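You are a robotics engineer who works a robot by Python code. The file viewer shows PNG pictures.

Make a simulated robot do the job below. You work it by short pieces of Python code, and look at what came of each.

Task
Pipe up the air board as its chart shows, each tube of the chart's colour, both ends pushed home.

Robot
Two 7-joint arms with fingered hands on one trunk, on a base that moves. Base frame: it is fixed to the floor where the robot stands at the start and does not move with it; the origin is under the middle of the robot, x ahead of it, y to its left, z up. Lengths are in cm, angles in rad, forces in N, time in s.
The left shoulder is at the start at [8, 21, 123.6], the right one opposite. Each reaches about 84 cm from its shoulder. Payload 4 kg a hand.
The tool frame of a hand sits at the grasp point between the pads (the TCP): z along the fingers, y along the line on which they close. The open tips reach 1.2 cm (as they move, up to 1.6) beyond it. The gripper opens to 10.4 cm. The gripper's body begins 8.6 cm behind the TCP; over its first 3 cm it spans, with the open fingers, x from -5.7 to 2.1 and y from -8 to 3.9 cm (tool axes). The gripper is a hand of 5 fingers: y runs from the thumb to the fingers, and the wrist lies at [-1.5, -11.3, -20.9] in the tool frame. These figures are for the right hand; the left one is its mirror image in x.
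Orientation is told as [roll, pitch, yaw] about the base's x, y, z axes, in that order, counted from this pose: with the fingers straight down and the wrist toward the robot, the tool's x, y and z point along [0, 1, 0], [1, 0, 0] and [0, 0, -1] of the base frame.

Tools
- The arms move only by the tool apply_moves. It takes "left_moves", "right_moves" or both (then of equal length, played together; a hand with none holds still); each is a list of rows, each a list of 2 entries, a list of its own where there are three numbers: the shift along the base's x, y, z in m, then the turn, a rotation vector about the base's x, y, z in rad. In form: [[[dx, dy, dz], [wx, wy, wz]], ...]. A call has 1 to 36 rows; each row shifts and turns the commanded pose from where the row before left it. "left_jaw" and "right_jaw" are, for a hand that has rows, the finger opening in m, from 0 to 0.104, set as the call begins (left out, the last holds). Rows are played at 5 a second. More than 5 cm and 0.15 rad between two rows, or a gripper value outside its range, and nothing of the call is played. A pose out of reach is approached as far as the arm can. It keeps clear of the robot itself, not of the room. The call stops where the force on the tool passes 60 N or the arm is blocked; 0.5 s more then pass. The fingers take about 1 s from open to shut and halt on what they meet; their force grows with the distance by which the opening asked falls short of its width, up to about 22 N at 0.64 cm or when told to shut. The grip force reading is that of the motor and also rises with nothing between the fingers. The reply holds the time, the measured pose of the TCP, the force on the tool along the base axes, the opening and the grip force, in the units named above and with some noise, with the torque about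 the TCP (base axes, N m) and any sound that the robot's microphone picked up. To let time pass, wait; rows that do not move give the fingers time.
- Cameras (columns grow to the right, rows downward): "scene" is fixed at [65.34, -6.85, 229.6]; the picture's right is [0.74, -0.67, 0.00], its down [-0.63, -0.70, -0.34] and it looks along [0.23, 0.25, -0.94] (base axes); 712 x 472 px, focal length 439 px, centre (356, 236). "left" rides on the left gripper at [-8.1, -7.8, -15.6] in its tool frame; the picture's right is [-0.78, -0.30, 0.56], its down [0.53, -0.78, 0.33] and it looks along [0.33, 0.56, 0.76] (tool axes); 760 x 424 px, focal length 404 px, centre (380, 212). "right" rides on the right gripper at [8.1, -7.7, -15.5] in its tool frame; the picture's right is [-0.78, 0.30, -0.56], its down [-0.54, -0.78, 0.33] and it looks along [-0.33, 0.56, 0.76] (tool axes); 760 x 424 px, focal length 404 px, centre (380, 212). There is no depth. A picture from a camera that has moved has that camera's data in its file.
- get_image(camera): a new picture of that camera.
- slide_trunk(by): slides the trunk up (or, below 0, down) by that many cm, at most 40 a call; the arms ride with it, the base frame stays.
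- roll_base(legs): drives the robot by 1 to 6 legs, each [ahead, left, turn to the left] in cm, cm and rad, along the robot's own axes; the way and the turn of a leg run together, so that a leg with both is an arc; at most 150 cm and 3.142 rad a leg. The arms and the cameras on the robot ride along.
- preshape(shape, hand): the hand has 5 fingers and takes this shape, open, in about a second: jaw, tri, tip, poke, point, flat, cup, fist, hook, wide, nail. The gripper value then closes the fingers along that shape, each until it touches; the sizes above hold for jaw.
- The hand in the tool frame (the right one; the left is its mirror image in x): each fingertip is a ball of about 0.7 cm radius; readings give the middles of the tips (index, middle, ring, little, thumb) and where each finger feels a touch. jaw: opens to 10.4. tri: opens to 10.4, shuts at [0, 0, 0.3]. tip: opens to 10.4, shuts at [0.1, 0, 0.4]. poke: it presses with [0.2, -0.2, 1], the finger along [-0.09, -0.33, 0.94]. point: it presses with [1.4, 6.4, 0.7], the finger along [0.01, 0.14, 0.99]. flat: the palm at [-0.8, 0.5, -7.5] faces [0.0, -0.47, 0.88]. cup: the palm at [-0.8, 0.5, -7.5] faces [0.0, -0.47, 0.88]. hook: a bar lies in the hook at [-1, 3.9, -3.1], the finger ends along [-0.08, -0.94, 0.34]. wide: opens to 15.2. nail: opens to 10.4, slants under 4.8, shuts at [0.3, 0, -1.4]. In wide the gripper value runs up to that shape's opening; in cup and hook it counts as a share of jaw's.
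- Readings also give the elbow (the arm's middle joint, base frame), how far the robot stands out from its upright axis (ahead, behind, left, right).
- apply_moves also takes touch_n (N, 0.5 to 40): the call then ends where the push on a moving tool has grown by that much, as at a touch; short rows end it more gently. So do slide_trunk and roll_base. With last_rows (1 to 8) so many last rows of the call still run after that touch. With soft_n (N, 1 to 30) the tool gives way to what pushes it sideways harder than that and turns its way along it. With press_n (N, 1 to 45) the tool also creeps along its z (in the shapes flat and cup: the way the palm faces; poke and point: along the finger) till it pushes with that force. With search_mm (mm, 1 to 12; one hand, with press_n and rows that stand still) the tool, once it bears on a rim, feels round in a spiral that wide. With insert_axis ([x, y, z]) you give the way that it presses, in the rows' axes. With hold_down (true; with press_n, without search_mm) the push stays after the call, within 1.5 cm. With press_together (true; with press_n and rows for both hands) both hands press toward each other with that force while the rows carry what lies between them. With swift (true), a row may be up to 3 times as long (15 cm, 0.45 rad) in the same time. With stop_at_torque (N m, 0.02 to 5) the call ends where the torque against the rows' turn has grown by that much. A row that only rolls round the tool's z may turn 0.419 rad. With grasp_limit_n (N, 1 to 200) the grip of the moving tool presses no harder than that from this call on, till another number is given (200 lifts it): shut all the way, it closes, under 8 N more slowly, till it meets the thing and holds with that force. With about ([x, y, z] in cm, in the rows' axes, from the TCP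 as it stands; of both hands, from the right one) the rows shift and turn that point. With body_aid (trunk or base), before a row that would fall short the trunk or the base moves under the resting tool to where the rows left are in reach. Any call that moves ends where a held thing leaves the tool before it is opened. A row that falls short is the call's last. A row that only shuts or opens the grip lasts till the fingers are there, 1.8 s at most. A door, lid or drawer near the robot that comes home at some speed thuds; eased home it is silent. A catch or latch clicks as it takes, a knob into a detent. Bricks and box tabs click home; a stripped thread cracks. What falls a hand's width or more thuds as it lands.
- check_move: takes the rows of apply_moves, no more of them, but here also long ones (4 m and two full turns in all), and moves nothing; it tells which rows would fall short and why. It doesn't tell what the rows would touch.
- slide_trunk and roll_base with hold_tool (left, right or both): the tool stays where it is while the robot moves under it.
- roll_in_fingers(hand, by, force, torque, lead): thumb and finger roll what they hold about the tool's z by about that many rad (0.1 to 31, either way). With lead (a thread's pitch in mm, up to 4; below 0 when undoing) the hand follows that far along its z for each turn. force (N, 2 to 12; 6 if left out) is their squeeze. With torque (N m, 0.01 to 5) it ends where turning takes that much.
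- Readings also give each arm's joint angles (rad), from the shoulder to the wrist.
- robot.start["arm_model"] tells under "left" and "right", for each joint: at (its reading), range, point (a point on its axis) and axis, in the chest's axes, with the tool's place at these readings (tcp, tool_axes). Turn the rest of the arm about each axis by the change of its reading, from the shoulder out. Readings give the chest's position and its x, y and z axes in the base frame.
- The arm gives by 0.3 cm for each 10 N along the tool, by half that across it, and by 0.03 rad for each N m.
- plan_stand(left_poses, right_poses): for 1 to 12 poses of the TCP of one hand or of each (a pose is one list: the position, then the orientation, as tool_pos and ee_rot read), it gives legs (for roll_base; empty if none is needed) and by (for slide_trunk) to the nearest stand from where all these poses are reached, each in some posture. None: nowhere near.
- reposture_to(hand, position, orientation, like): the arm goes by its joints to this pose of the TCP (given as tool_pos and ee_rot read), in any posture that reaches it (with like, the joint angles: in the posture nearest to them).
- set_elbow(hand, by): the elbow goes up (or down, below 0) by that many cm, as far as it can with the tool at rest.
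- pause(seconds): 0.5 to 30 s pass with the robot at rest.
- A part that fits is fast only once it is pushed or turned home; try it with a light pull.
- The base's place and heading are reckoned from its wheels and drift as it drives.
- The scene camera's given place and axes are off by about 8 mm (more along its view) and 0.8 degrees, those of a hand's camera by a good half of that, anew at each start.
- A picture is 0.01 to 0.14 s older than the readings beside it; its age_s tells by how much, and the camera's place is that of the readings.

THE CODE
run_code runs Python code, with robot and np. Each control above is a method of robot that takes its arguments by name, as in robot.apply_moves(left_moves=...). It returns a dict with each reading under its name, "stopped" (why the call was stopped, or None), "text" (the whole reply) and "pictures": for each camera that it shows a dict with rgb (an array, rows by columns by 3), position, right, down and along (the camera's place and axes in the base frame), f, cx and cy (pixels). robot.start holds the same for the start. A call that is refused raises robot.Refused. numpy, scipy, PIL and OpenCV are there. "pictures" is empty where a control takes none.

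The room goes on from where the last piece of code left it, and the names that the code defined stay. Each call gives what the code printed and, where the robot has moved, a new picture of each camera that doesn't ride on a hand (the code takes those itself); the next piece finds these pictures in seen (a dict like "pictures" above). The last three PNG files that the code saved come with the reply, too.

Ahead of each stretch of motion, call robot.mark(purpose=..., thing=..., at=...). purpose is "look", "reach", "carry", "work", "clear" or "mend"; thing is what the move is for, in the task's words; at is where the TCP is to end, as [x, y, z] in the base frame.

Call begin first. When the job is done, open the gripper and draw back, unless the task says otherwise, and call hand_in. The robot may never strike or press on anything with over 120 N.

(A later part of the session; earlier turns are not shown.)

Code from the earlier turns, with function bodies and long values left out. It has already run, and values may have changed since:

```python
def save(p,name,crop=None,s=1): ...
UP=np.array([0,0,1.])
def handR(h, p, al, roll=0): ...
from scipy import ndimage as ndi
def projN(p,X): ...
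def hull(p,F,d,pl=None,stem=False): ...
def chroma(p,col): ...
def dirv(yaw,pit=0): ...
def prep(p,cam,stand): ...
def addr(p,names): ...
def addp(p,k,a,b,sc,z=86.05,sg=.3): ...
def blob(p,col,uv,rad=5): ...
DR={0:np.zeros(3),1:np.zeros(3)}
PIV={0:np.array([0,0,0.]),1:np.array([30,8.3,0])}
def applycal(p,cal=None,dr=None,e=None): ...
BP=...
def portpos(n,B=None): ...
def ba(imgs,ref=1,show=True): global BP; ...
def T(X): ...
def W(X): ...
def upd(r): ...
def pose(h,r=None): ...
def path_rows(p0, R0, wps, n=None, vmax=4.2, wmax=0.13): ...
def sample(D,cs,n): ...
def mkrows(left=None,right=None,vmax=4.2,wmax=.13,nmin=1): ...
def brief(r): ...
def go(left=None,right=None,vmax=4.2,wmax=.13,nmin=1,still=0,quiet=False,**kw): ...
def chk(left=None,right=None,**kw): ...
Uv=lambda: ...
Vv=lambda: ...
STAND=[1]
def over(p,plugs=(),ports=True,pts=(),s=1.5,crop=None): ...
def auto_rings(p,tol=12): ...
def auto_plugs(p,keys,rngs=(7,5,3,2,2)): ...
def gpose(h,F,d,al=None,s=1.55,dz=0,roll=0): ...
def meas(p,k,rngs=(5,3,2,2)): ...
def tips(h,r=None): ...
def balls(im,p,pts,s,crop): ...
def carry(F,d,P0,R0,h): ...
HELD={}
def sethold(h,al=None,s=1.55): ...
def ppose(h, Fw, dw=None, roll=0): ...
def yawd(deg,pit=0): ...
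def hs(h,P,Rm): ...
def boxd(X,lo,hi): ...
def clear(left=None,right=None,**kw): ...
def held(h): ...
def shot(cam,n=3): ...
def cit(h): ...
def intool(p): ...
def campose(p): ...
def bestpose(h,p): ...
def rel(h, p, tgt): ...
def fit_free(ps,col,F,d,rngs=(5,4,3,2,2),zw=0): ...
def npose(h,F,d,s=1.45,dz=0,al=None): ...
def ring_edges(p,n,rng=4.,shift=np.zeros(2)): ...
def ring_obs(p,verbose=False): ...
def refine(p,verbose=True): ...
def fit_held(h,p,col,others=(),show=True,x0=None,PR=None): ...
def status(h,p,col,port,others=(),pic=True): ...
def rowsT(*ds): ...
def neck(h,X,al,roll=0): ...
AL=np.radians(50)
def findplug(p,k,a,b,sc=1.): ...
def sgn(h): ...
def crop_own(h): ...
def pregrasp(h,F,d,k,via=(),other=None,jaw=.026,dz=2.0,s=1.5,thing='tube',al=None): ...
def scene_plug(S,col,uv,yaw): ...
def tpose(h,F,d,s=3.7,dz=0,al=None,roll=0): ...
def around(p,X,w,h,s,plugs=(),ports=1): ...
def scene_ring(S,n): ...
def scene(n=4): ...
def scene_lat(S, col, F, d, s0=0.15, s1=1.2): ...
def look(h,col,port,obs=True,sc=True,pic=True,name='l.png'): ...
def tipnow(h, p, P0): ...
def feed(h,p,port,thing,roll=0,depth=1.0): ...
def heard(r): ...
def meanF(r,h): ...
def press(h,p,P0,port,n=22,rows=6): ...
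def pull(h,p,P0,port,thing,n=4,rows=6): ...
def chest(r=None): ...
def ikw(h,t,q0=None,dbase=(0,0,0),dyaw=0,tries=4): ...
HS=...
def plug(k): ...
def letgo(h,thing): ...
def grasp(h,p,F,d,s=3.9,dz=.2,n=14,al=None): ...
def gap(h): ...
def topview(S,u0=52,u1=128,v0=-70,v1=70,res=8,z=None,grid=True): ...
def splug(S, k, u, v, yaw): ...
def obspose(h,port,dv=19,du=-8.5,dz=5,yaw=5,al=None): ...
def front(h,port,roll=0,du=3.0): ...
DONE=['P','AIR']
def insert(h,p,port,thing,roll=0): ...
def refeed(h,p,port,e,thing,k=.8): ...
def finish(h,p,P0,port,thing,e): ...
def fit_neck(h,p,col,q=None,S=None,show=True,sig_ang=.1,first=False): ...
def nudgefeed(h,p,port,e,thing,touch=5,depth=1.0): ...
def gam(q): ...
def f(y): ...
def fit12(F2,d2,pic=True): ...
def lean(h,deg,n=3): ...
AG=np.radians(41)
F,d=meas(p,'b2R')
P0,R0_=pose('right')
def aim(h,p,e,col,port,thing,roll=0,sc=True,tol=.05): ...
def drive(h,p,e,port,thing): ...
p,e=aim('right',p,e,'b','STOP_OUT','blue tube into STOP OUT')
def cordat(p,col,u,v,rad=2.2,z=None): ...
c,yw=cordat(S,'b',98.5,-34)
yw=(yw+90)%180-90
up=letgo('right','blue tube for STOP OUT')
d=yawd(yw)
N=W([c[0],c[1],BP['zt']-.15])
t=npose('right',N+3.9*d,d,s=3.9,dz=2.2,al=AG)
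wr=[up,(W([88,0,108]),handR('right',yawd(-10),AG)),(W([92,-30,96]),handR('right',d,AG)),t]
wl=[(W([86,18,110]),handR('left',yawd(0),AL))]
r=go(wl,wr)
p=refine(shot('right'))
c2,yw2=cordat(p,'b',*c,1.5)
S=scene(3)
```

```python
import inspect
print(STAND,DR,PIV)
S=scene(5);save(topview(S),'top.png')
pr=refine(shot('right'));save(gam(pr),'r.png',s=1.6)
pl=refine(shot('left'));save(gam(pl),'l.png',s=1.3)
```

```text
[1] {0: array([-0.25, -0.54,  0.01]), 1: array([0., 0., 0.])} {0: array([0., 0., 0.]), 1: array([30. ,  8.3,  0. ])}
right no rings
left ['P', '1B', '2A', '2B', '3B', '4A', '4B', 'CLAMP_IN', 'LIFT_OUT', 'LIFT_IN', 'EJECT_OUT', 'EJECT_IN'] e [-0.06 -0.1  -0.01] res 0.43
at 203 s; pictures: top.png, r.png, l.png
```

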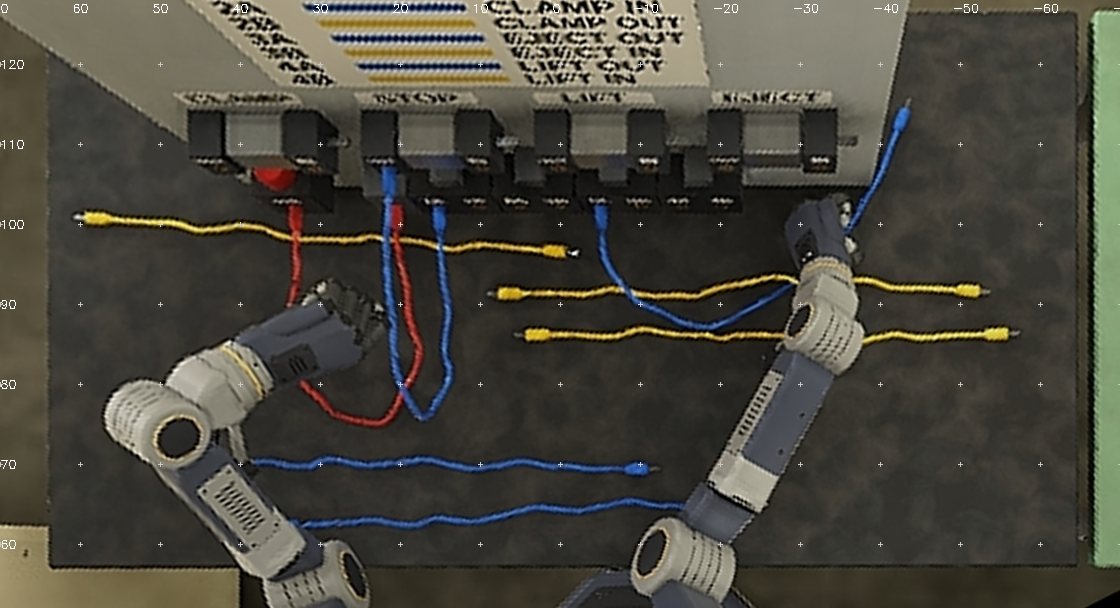

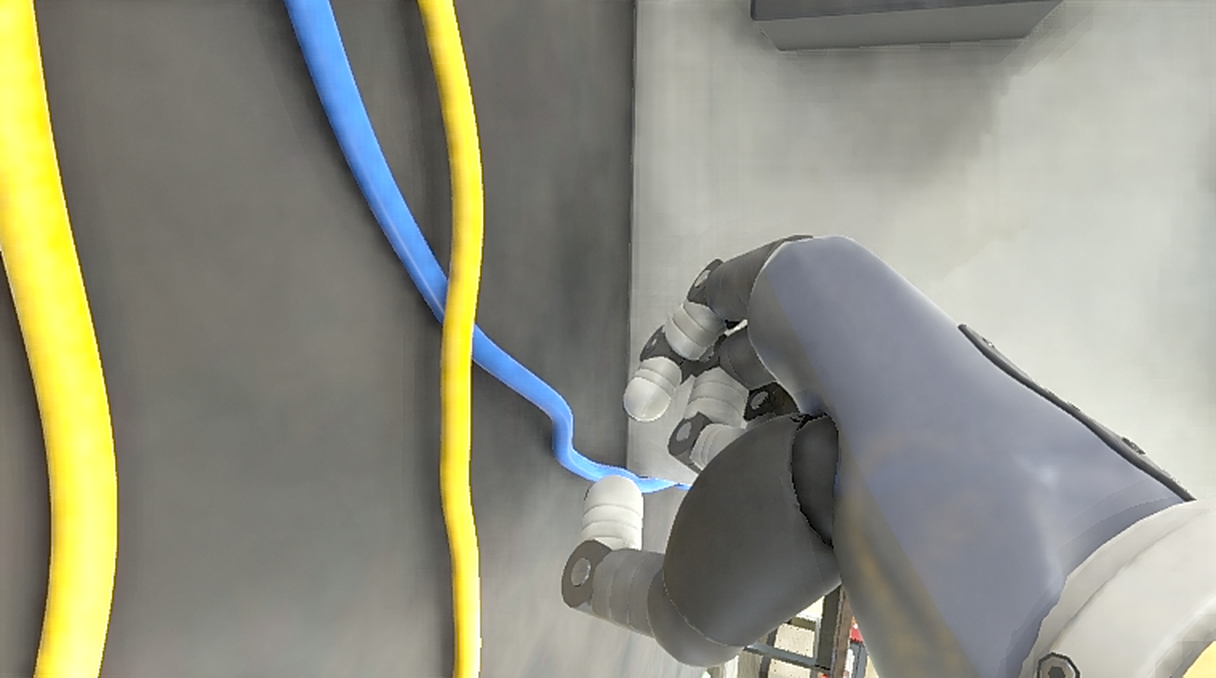

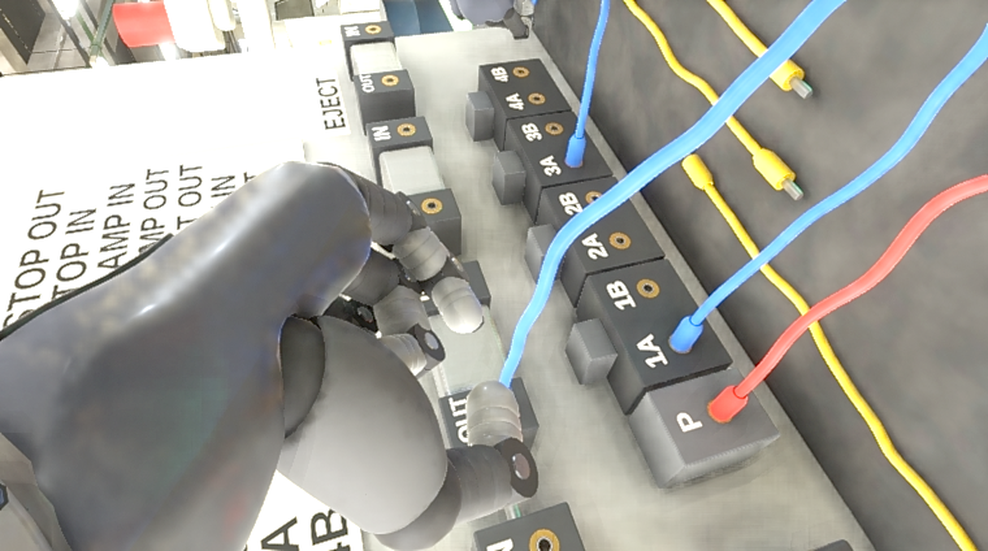

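```python
FR,dR=splug(S,'y1R',91.8,-51.2,-90);FL,dL=splug(S,'y2L',86.4,3.0,90)
splug(S,'y1L',91.5,6.3,90);splug(S,'y2R',86.5,-54.2,-90)
tR=npose('right',FR,dR,s=3.9,dz=2.2,al=AG);tL=npose('left',FL,dL,s=3.9,dz=2.2,al=AG)
PR,RR=pose('right');PL,RL=pose('left')
wr=[(W([95,-41,90.5]),handR('right',yawd(-70),AG)),tR]
wl=[(W([85,4,106]),handR('left',yawd(45),AG)),(tL[0]+UP*5,tL[1]),tL]
o=clear(wl,wr);print(o.round(1));chk(wl,wr)
print(ikw('right',tR),ikw('left',tL))
print(HS)
```

```text
y1R [ 91.74 -51.1   86.81]
y2L [86.25  2.97 86.81]
y1L [91.41  6.43 86.81]
y2R [ 86.31 -54.63  86.81]
16 rows; min hand-hand 13.9, board -1.8, table 2.1; max sep 58.5
[[38.2 -1.8  2.1 58.5]
 [36.4 -1.3  2.4 57.2]
 [34.2 -1.5  2.8 55.6]
 [32.1 -1.1  3.2 54. ]
 [29.7 -0.7  3.6 52.4]
 [27.4 -0.2  3.9 50.8]
 [25.2  0.6  4.3 49.2]
 [23.9  1.7  4.4 48.5]
 [21.5  2.8  4.1 48.5]
 [19.3  3.4  3.8 48.7]
 [17.3  4.2  3.4 48.9]
 [15.6  5.1  3.1 49.2]
 [14.4  6.1  2.8 49.6]
 [13.9  7.3  2.5 50. ]
 [14.   8.2  2.2 50.7]
 [14.2  8.2  2.1 51.1]]
16 rows: every row is in reach
left fingertips at the last pose, as now bent (base frame): [[82.4, 31.1, 89.1], [80.8, 29.0, 92.2], [80.3, 29.6, 93.9], [80.0, 29.9, 95.2], [79.0, 29.7, 89.1]]
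right fingertips at the last pose, as now bent (base frame): [[104.5, -12.5, 88.8], [102.1, -12.0, 92.2], [101.9, -12.8, 93.8], [101.9, -13.2, 95.1], [101.1, -13.7, 89.0]]
(array([-0.27,  0.79,  1.09,  1.2 , -0.7 , -0.7 , -0.94]), np.float64(0.00022282547451784384), array([ 58.39, -16.7 , 101.79])) (array([-0.42,  0.71, -0.52,  1.04, -0.6 , -1.63,  0.52]), np.float64(0.00019567326792579572), array([56.01, 11.51, 99.82]))
[[  0.2    1.3   -1.4    0.8 ]
 [  0.2   -1.4   -1.4    0.8 ]
 [  0.3    2.8   -1.7    0.8 ]
 [  0.3    4.6   -2.7    0.95]
 [  0.7    3.2   -6.8    1.3 ]
 [ -1.2    2.6   -3.2    0.95]
 [ -2.9    2.2   -3.6    0.95]
 [ -4.3    2.2   -4.5    0.95]
 [ -4.3    1.5   -8.     1.5 ]
 [ -1.5   -1.5  -10.     4.  ]
 [  0.3   -3.6   -2.3    0.95]
 [  0.3   -4.    -7.     2.2 ]
 [ -1.5   -6.   -15.     4.5 ]
 [ -1.5  -11.3  -20.9    6.  ]
 [  8.1   -7.7  -15.5    2.3 ]]
at 203 s; pictures: scene
```

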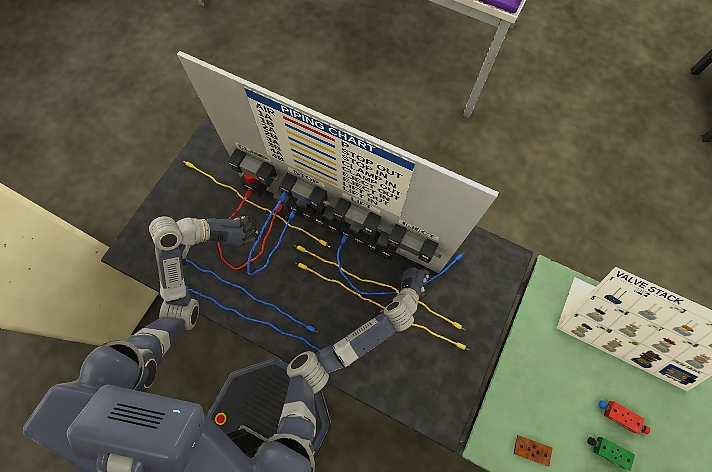

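```python
wl=[(W([86,6,108]),handR('left',yawd(-3),AL)),(W([89,0,102]),obspose('left','4B')[1])]
o=clear(wl,wr);print(o[6:].min(0))
robot.mark(purpose='reach',thing='yellow tube for 4B',at=npose('right',FR,dR,s=3.9,al=AG)[0].tolist())
r=go(wl,wr,right_jaw=.02,vmax=3.5,wmax=.12)
p=refine(shot('right'));F,d=meas(p,'y1R',rngs=(8,6,4,2,2))
save(over(gam(p),[(F,d)],s=1.5),'r.png')
q=refine(shot('left'));save(over(gam(q),s=1.3),'l.png')
```

```text
7 rows; min hand-hand 26.1, board -1.4, table 2.1; max sep 58.1
[26.1   8.64  2.08 51.49]
t 205.1 stopped: None
  left [ 88.99  -0.19 102.13] F [ 0.27  0.43 -1.1 ] open 2.07 grip 0.0 elb [53.15 20.03 97.38] q [ 0.07  0.56 -0.31  1.69  0.69 -1.29 -1.55]
  right [ 91.69 -49.37  87.95] F [0.  0.  0.5] open 2.0 grip 0.1 elb [ 58.49 -16.1  101.77] q [-0.29  0.79  1.13  1.22 -0.7  -0.68 -0.96]
  > left joints allow a turn about the tool's z of: [3.665, -1.222]
  > right joints allow a turn about the tool's z of: [0.349, -1.571]
right no rings
Traceback (most recent call last):
  File "code17", line 6, in meas
    F,yaw,Q,e=fit_flat([p],k[0],PP[k]+1.2*dirv(YAW[k]),YAW[k],BP['zt'],rngs=rngs);print(k,T(F-1.2*dirv(yaw)),'yaw %.1f'%np.degrees(yaw-BP['th']),len(Q[0]),'%.2f'%e);return F,dirv(yaw)
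              ~~~~~~~~^^^^^^^^^^^^^^^^^^^^^^^^^^^^^^^^^^^^^^^^^^^^^^^^^^^^^^^^^^^
  File "code11", line 39, in fit_flat
    Q=[edges(p,col,np.r_[x[:2],x[3]],dirv(x[2]),rng) for p in ps]
       ~~~~~^^^^^^^^^^^^^^^^^^^^^^^^^^^^^^^^^^^^^^^^
  File "code11", line 22, in edges
    V,E=hull(p,F,d);V=np.vstack([V,V[:1]]);seg=np.linalg.norm(np.diff(V,axis=0),axis=1);cs=np.r_[0,np.cumsum(seg)]
        ~~~~^^^^^^^
  File "code11", line 13, in hull
    X=np.vstack([circ(F,d,pl['rs']),circ(F+d*pl['Ls'],d,pl['rs'])]) if stem else np.vstack([circ(F,d,pl['rb']),circ(F-d*pl['Lb'],d,pl['rb']),circ(F-d*(pl['Lb']+pl['Lt']),d,pl['rt'])])
                                                                                                     ~~^^^^^^
IndexError: only integers, slices (`:`), ellipsis (`...`), numpy.newaxis (`None`) and integer or boolean arrays are valid indices
at 205 s; pictures: scene
```

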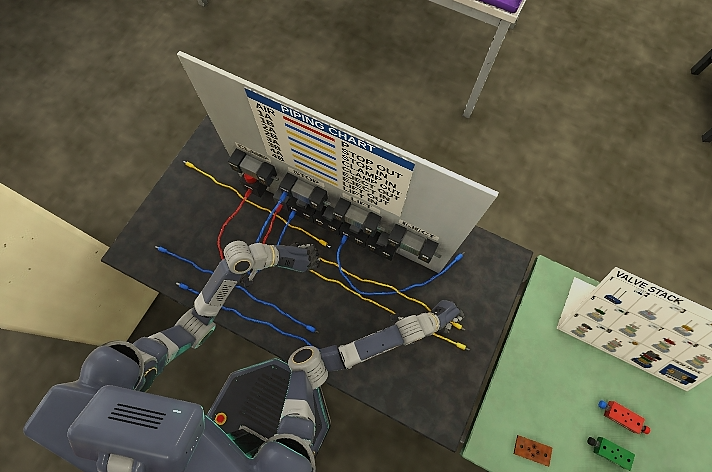

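```python
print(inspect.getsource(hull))
import linecache,re
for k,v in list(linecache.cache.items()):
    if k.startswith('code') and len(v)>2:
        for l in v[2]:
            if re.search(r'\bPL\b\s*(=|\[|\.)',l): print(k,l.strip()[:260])
# globals that helpers use
import dis
used=set()
for nme,fn in list(globals().items()):
    if inspect.isfunction(fn) and fn.__code__.co_filename.startswith('code'):
        st=[fn.__code__]
        while st:
            c=st.pop();st+=[x for x in c.co_consts if hasattr(x,'co_code')]
            used|={i.argval for i in dis.get_instructions(c) if i.opname=='LOAD_GLOBAL'}
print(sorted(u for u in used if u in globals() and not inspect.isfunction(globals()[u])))
```

```text
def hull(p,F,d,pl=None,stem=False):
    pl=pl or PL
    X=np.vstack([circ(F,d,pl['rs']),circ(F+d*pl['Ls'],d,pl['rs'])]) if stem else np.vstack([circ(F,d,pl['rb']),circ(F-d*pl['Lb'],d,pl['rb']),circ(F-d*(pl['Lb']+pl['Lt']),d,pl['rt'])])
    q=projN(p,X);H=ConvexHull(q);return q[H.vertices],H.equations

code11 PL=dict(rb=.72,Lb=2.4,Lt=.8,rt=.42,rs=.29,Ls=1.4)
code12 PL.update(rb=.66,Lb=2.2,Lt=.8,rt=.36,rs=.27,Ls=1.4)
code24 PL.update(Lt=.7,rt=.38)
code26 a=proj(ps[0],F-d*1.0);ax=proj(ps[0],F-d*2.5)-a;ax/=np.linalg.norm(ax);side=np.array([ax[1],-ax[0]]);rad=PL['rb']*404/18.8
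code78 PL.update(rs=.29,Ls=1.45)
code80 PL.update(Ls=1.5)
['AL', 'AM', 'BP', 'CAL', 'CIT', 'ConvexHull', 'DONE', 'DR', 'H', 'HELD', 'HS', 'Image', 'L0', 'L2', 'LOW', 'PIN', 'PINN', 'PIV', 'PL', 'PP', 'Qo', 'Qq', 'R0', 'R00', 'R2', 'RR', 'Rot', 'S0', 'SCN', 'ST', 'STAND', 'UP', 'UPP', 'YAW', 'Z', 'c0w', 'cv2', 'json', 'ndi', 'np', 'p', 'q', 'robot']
at 205 s; pictures: none, as the robot has not moved
```

```python
PL=dict(rb=.66,Lb=2.2,Lt=.7,rt=.38,rs=.29,Ls=1.5)
RR=[.8]
p=refine(shot('right'));F,d=meas(p,'y1R',rngs=(8,6,4,2,2))
save(over(gam(p),[(F,d)],s=1.5),'r.png')
q=refine(shot('left'));save(over(gam(q),s=1.3),'l.png')
```

```text
right no rings
y1R [ 91.82 -50.75  86.81] yaw -93.0 30 0.15
left ['2A', '2B', '3B', '4A', '4B', 'EJECT_IN'] e [-0.11 -0.05 -0.09] res 0.15
at 205 s; pictures: r.png, l.png
```

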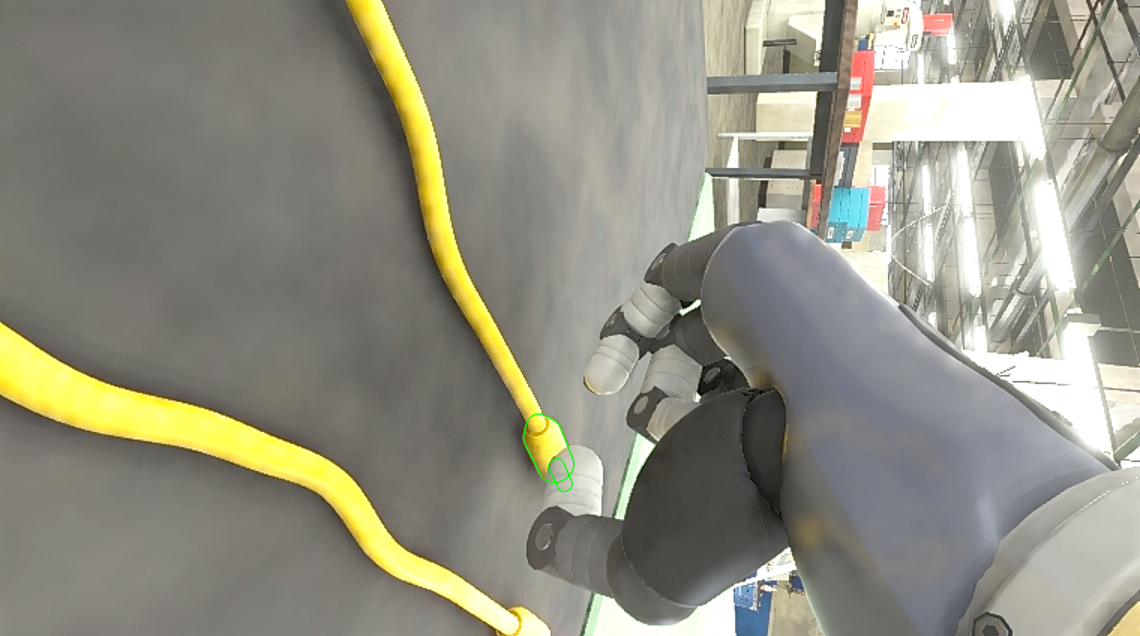

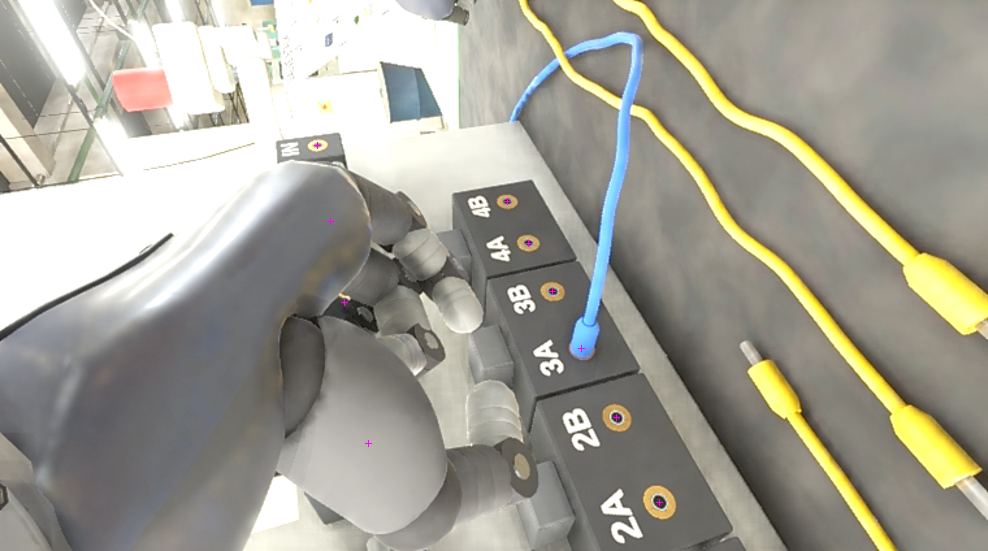

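```python
h='right';port='4B';thing='yellow tube for 4B'
r=grasp(h,p,F,d,al=AG,n=20);print(gap(h))
assert 1.4<gap(h)[0]<1.8
P0,R0_=pose(h)
wr=[(P0+UP*3,R0_),ppose(h,W([91,-44,93.5]),yawd(-68,5)),ppose(h,W([93,-31,95]),yawd(-30,5)),front(h,port,0,2.7)]
wl=[obspose('left',port)]
o=clear(wl,wr)
robot.mark(purpose='carry',thing=thing,at=wr[-1][0].tolist())
r=go(wl,wr,vmax=3.5,wmax=.12);print(gap(h))
p,e=look(h,'y',port)
```

```text
grasp None gap 1.44 [ 0.41  0.51 -1.27] [ 0.29 -0.93 -1.52] grip 14.8 F [ 0.3  -0.03  0.89]
(1.44, -5.05)
15 rows; min hand-hand 9.2, board 4.2, table 1.7; max sep 51.1
t 211.9 stopped: None
  left [91.43 -1.41 99.09] F [0.05 0.41 0.2 ] open 2.07 grip 0.0 elb [53.25 19.15 97.42] q [ 0.05  0.57 -0.32  1.54  0.71 -1.17 -1.63]
  right [ 94.64 -20.2   93.2 ] F [ 0.09 -0.03 -0.6 ] open 0.0 grip 8.8 elb [ 56.86 -17.26 100.32] q [-0.27  0.74  0.77  1.29  0.38 -1.56 -2.19]
  > left joints allow a turn about the tool's z of: [3.491, -1.047]
  > right joints allow a turn about the tool's z of: [6.283, -3.142]
(1.51, -5.88)
right pitch -0.7 yaw -4.5 up -0.05 lat 0.05 s 4.08 [41] own 27 scene 0.69 (117)
 tip-port [-1.18 -0.37 -0.17] dir yaw -4.7 pitch -0.8 rings 6 6
at 212 s; pictures: scene, l.png
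```

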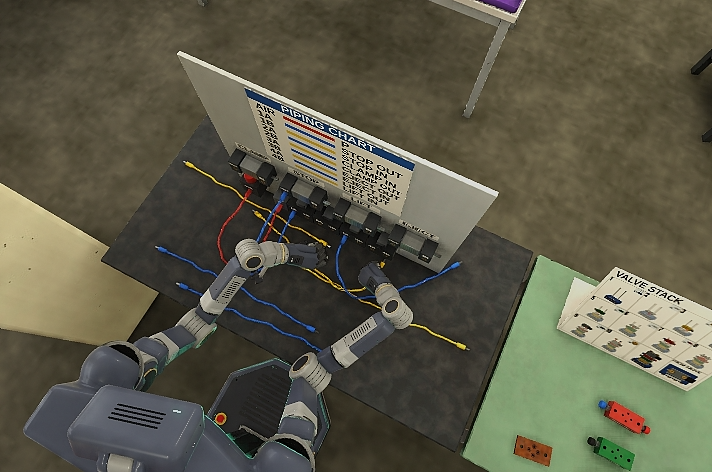

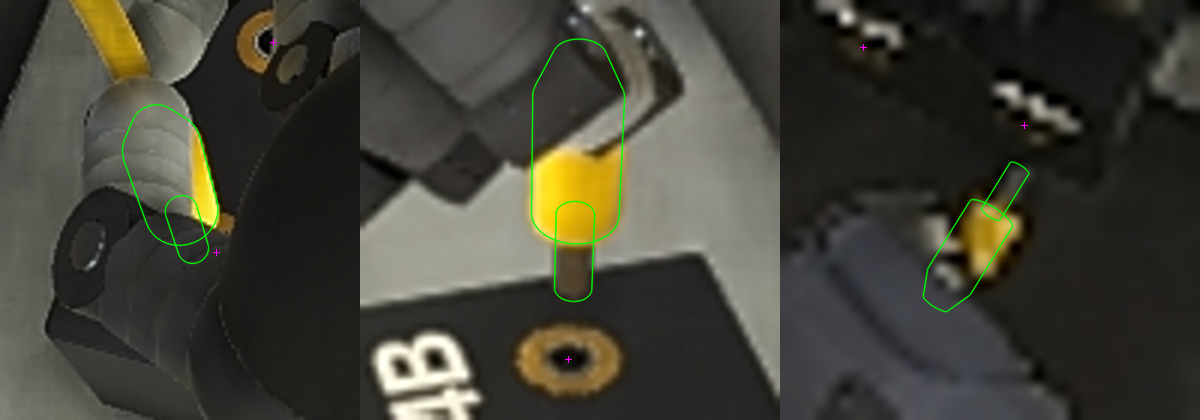

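```python
p,e=look(h,'y',port,sc=False)
p,e=aim(h,p,e,'y',port,thing,0,sc=False,tol=.075)
S=scene(4);save(topview(S),'top.png')
```

```text
right pitch -0.6 yaw -4.4 up -0.05 lat 0.05 s 4.08 [41] own 27 scene None
 tip-port [-1.18 -0.37 -0.16] dir yaw -4.6 pitch -0.8 rings 6 6
right pitch -0.8 yaw -6.0 up -0.00 lat -0.03 s 4.09 [41] own 26 scene None
 tip-port [-0.4  -0.22  0.14] dir yaw -1.6 pitch 0.0 rings 6 6
right pitch -1.1 yaw -5.1 up -0.01 lat -0.01 s 4.10 [41] own 27 scene None
 tip-port [-0.28  0.13  0.02] dir yaw -0.8 pitch -0.3 rings 6 6
right pitch -0.8 yaw -6.0 up -0.02 lat -0.01 s 4.08 [41] own 24 scene None
 tip-port [-0.16 -0.15 -0.05] dir yaw -1.6 pitch -0.1 rings 6 6
right pitch -0.5 yaw -5.6 up -0.04 lat 0.00 s 4.11 [41] own 27 scene None
 tip-port [-0.25  0.08 -0.01] dir yaw -1.3 pitch 0.3 rings 6 6
at 215 s; pictures: scene, l.png, top.png
```

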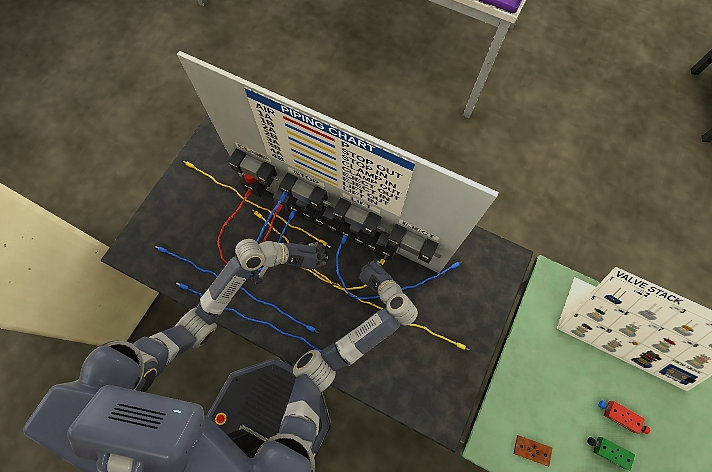

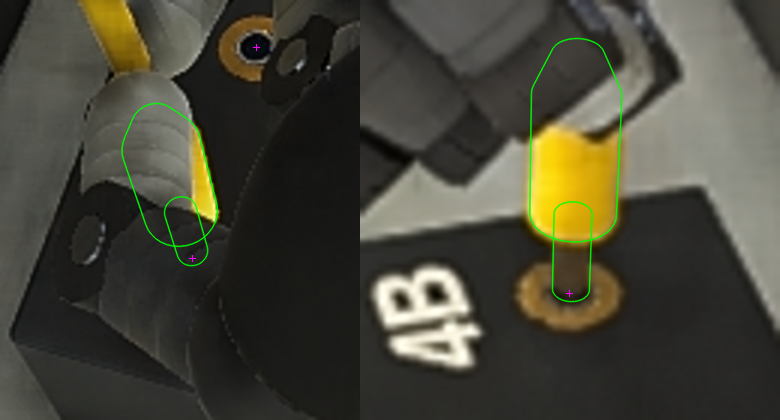

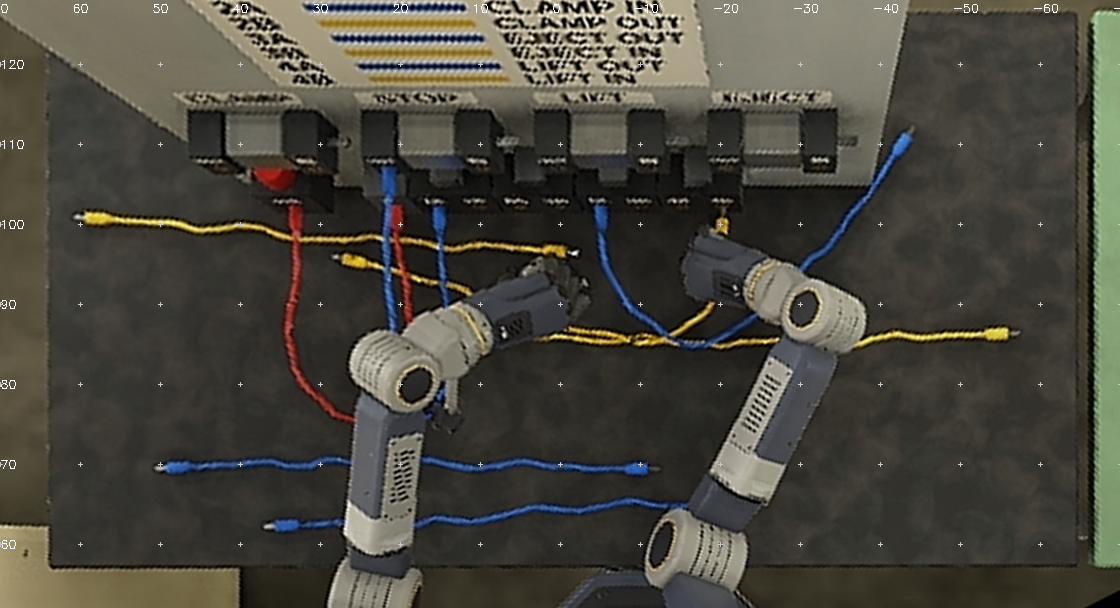

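```python
e2=e.copy();e2[1]*=.4
ok=drive(h,p,e2,port,thing)
```

```text
feed None tip-port [ 0.48 -0.08 -0.14] F [-2.78  1.14 -0.5 ]
press None ['heard: snap'] tip-port [ 1.94 -0.04 -0.08] F [-13.81  -1.26  -0.4 ] open 0.11
pull None [] tip-port [ 1.34 -0.04  0.09] F [ 2.92 -0.77  0.7 ] mean [-0.21 -0.97  0.04]
OK 4B
at 220 s; pictures: scene, h.png
```

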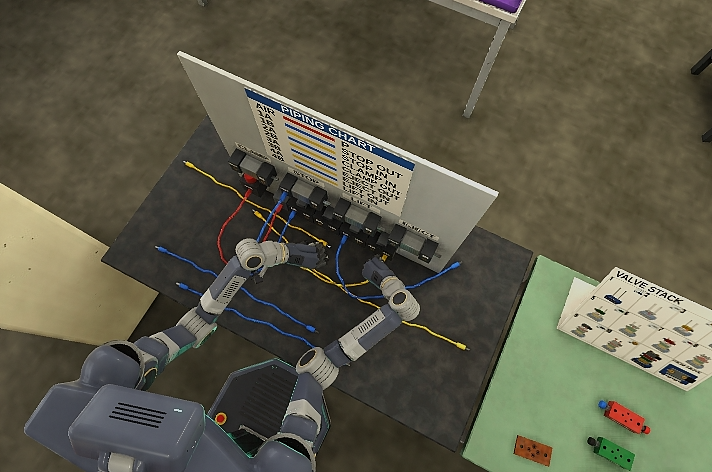

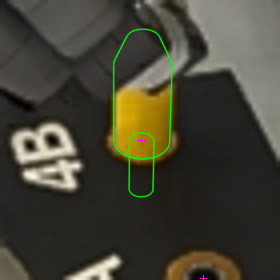

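```python
q=refine(shot('left'));save(over(gam(q),s=1.5),'l.png')
p=refine(shot('right'));save(over(gam(p),s=1.5),'r.png')
S=scene(6);save(topview(S,72,118,-60,40,12),'top.png')
```

```text
left ['2A', '2B', '3B', '4A', '4B', 'EJECT_IN'] e [-0.05  0.02 -0.07] res 0.39
right ['1B', '2A', '2B', '4A', 'STOP_IN', 'LIFT_OUT'] e [-0.08 -0.08  0.11] res 0.24
at 220 s; pictures: l.png, r.png, top.png
```

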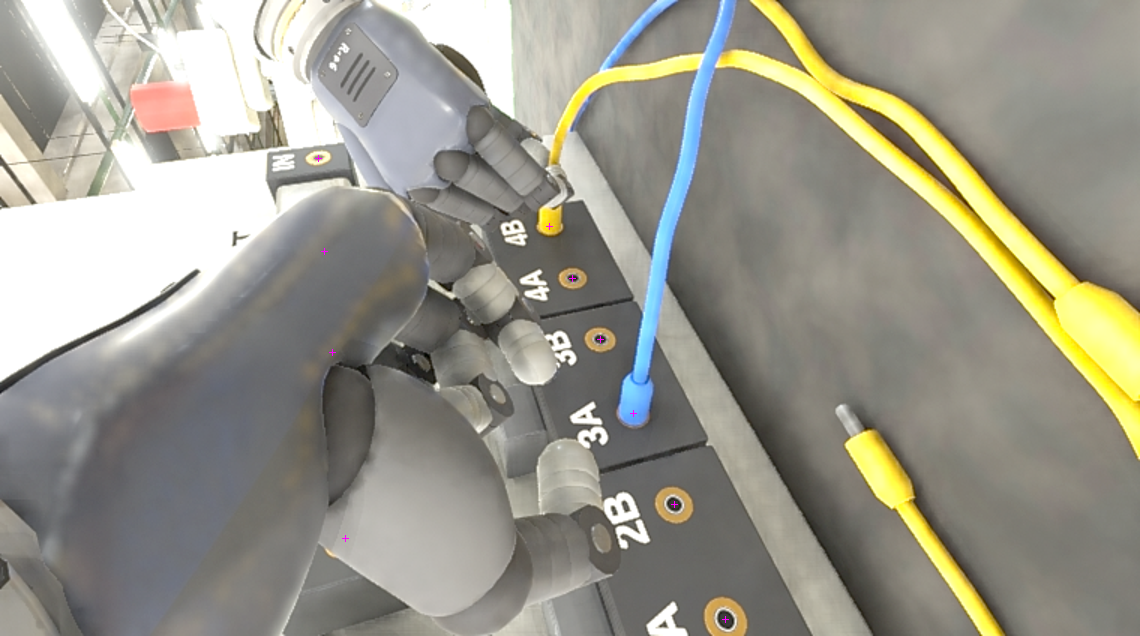

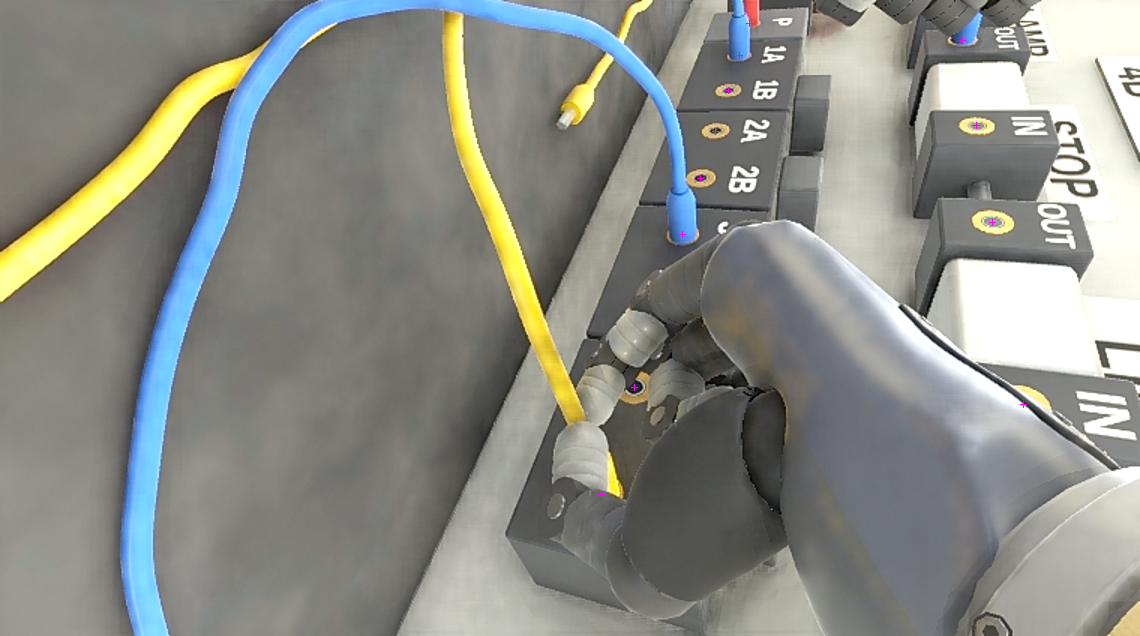

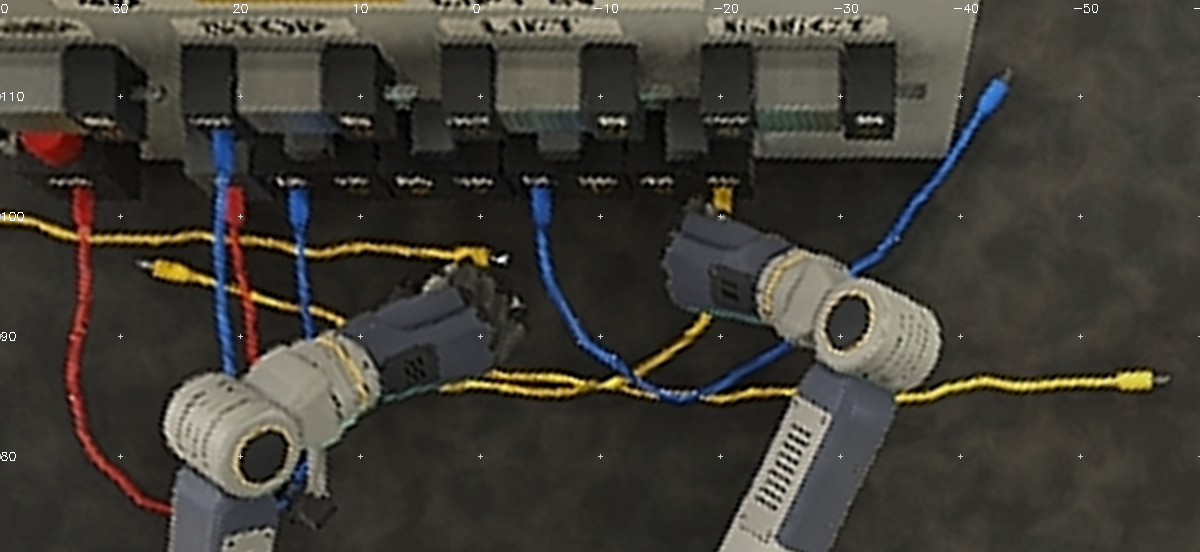

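```python
q2=gam(q)
im=topview(q2,78,100,-25,12,28,z=86.6);save(im,'l.png')
print(T(q['position']))
```

```text
[ 75.52   7.85 102.64]
at 220 s; pictures: l.png
```

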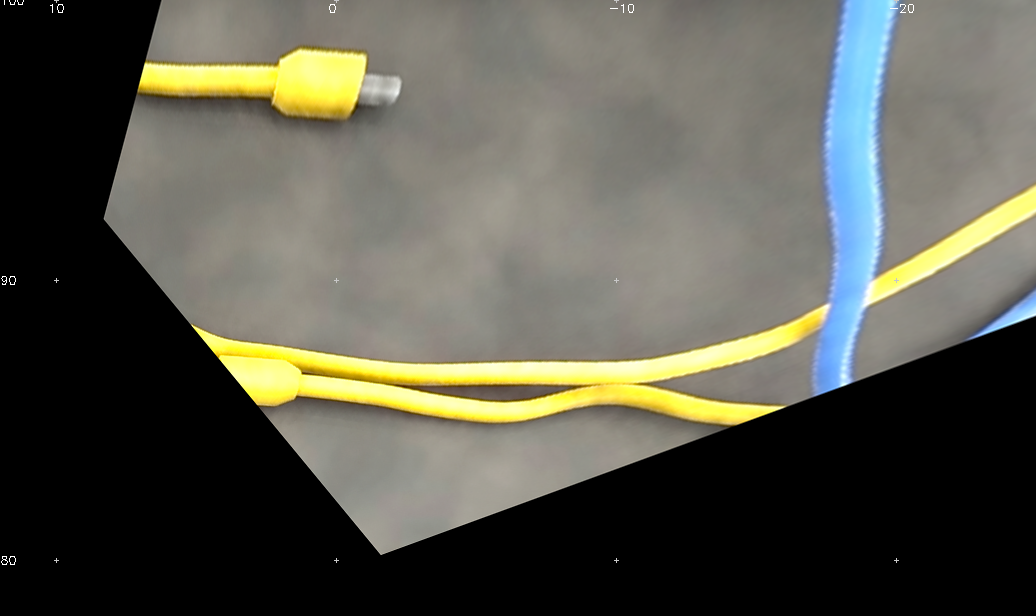

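```python
c,yw=cordat(S,'b',97,-33.5,rad=2.5);print(c,yw)
yw=(yw+90)%180-90
dC=yawd(yw);FC=W([c[0],c[1],BP['zt']])+3.9*dC
up=letgo('right',thing)
tR=npose('right',FC,dC,s=3.9,dz=2.4,al=AG)
wr=[up,(W([94.5,-29,94]),handR('right',yawd(-25),AG)),tR]
o=clear(None,wr)
robot.mark(purpose='reach',thing='blue tube from 3A',at=npose('right',FC,dC,s=3.9,al=AG)[0].tolist())
r=go(None,wr,vmax=3,wmax=.12)
p=refine(shot('right'));S=scene(5)
for z in (86.5,87,87.5,88): print(z,cordat(p,'b',c[0],c[1],rad=2,z=z),cordat(S,'b',c[0]+2,c[1]-2,rad=2,z=z))
save(over(gam(p),pts=[W([c[0],c[1],86.5])],s=1.5),'r.png');save(topview(S,72,118,-60,40,12),'top.png')
```

```text
[ 97.28 -33.23] 133.22071074314954
10 rows; min hand-hand 9.1, board -0.9, table 2.3; max sep 34.9
t 223.2 stopped: None
  left [91.49 -1.52 98.93] F [ 0.88  0.63 -0.5 ] open 2.07 grip 0.1 elb [53.   19.38 97.08] q [ 0.05  0.57 -0.32  1.54  0.71 -1.17 -1.63]
  right [ 98.11 -33.92  88.13] F [0.22 0.02 0.2 ] open 2.06 grip 0.1 elb [ 55.84 -16.94  99.73] q [-0.31  0.69  0.9   1.23  0.04 -0.93 -1.69]
  > right joints allow a turn about the tool's z of: [2.793, -1.92]
right ['4B'] e [ 0.01 -0.04  0.03] res 0.07
86.5 (array([ 97.6 , -33.04]), np.float64(122.38036556176964)) (array([ 99.32, -35.17]), np.float64(151.11597227807005))
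87 (array([ 97.13, -33.4 ]), np.float64(136.9100641619493)) (array([ 99.3, -35.2]), np.float64(150.18732340881564))
87.5 (array([ 96.97, -33.71]), np.float64(146.76418865266865)) (array([ 99.28, -35.24]), np.float64(149.34552717406123))
88 (array([ 96.89, -33.89]), np.float64(149.49171091217482)) (array([ 99.26, -35.28]), np.float64(148.72294950129321))
at 223 s; pictures: scene, r.png, top.png
```

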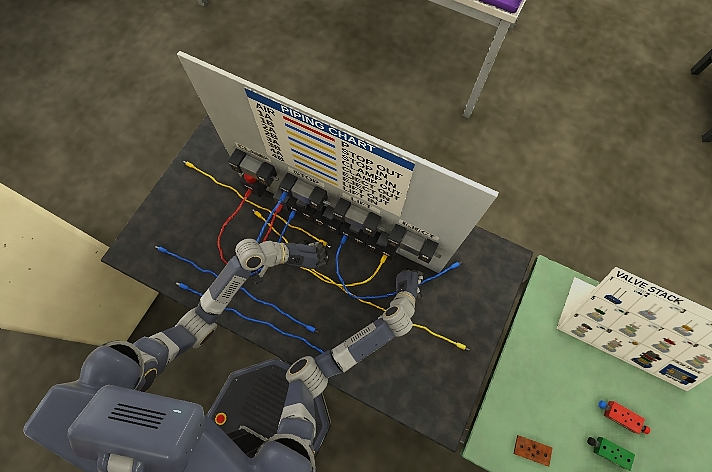

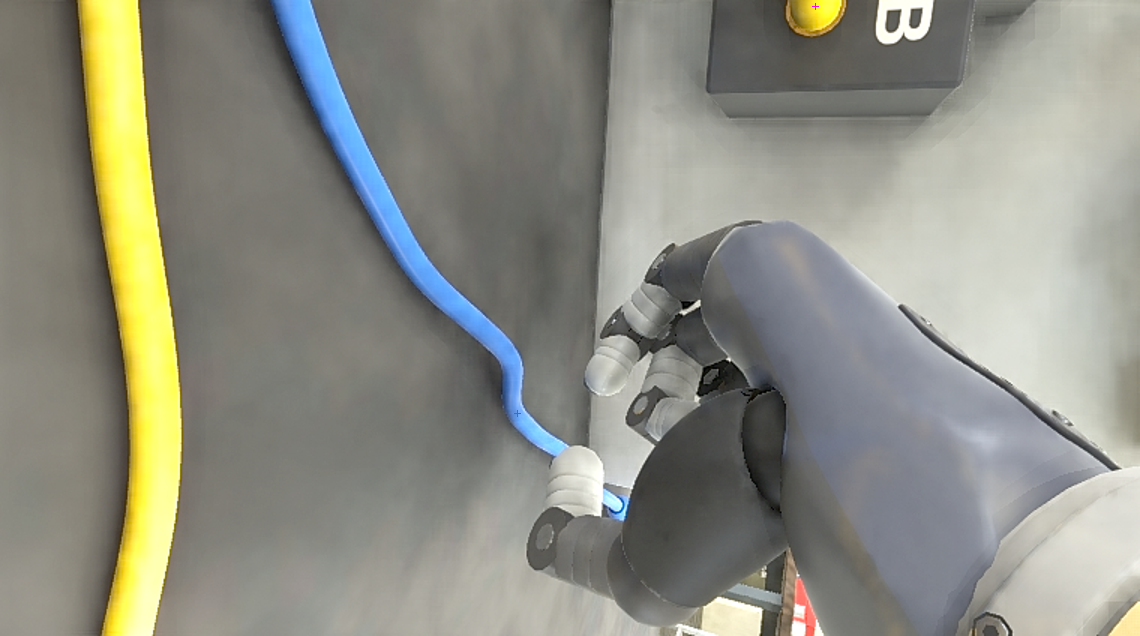

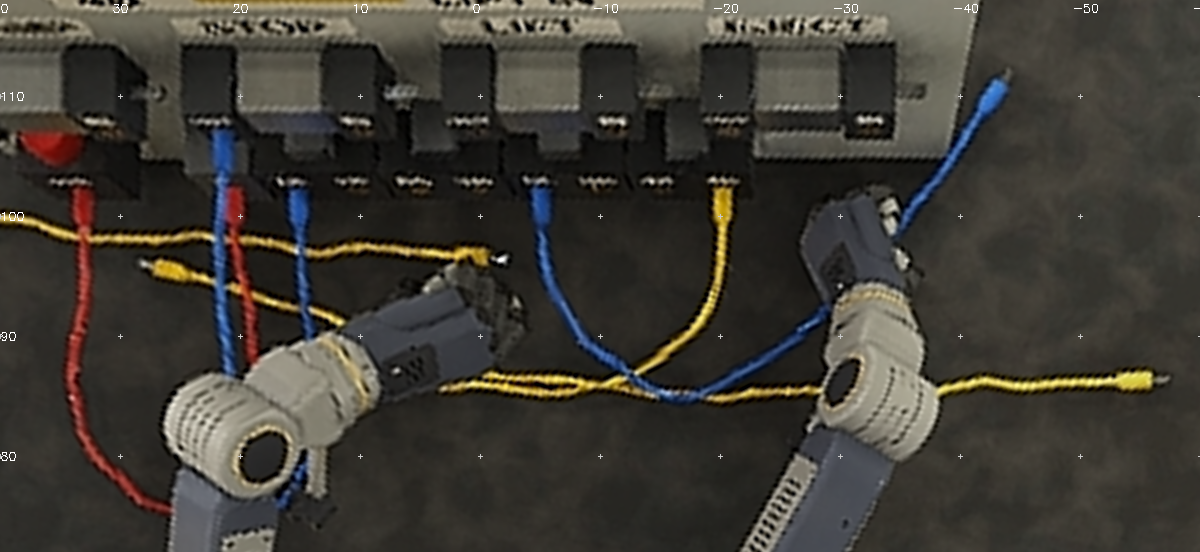

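```python
h='right';thing='blue tube from 3A'
dC=yawd(-47);FC=W([97.35,-33.2,BP['zt']-.1])+3.9*dC
r=grasp(h,p,FC,dC,al=AG,n=12);print(gap(h))
P0,R0_=pose(h)
def cordpose(h,u,v,z,yaw,al=None):
    d_=yawd(yaw);return npose(h,W([u,v,z])+3.9*d_,d_,s=3.9,al=AG if al is None else al)
wr=[cordpose(h,95,-33,89,-52),cordpose(h,90,-35,90,-75),cordpose(h,89,-37,87.6,-75)]
o=clear(None,wr)
robot.mark(purpose='carry',thing=thing+', draw its plug clear of the board',at=wr[-1][0].tolist())
r=go(None,wr,vmax=2.5,wmax=.12)
p=refine(shot('right'));S=scene(5)
save(over(gam(p),s=1.5),'r.png');save(topview(S,72,118,-60,40,12),'top.png')
```

```text
grasp None gap 1.51 [ 0.46  0.47 -1.22] [ 0.36 -1.04 -1.4 ] grip 11.9 F [ 0.12 -0.03  0.98]
(1.51, -5.0)
7 rows; min hand-hand 16.9, board 0.4, table 0.7; max sep 38.6
t 228.2 stopped: None
  left [91.47 -1.52 98.95] F [-0.01 -0.32 -0.3 ] open 2.07 grip 0.1 elb [53.   19.38 97.08] q [ 0.05  0.57 -0.32  1.54  0.71 -1.17 -1.63]
  right [ 89.21 -37.89  86.41] F [-0.41  0.05 -0.1 ] open 0.0 grip 5.5 elb [ 49.06 -14.44  97.12] q [-0.64  0.52  1.12  1.49 -0.43 -0.79 -1.01]
  > right joints allow a turn about the tool's z of: [0.524, -2.443]
right no rings
at 228 s; pictures: scene, r.png, top.png
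```

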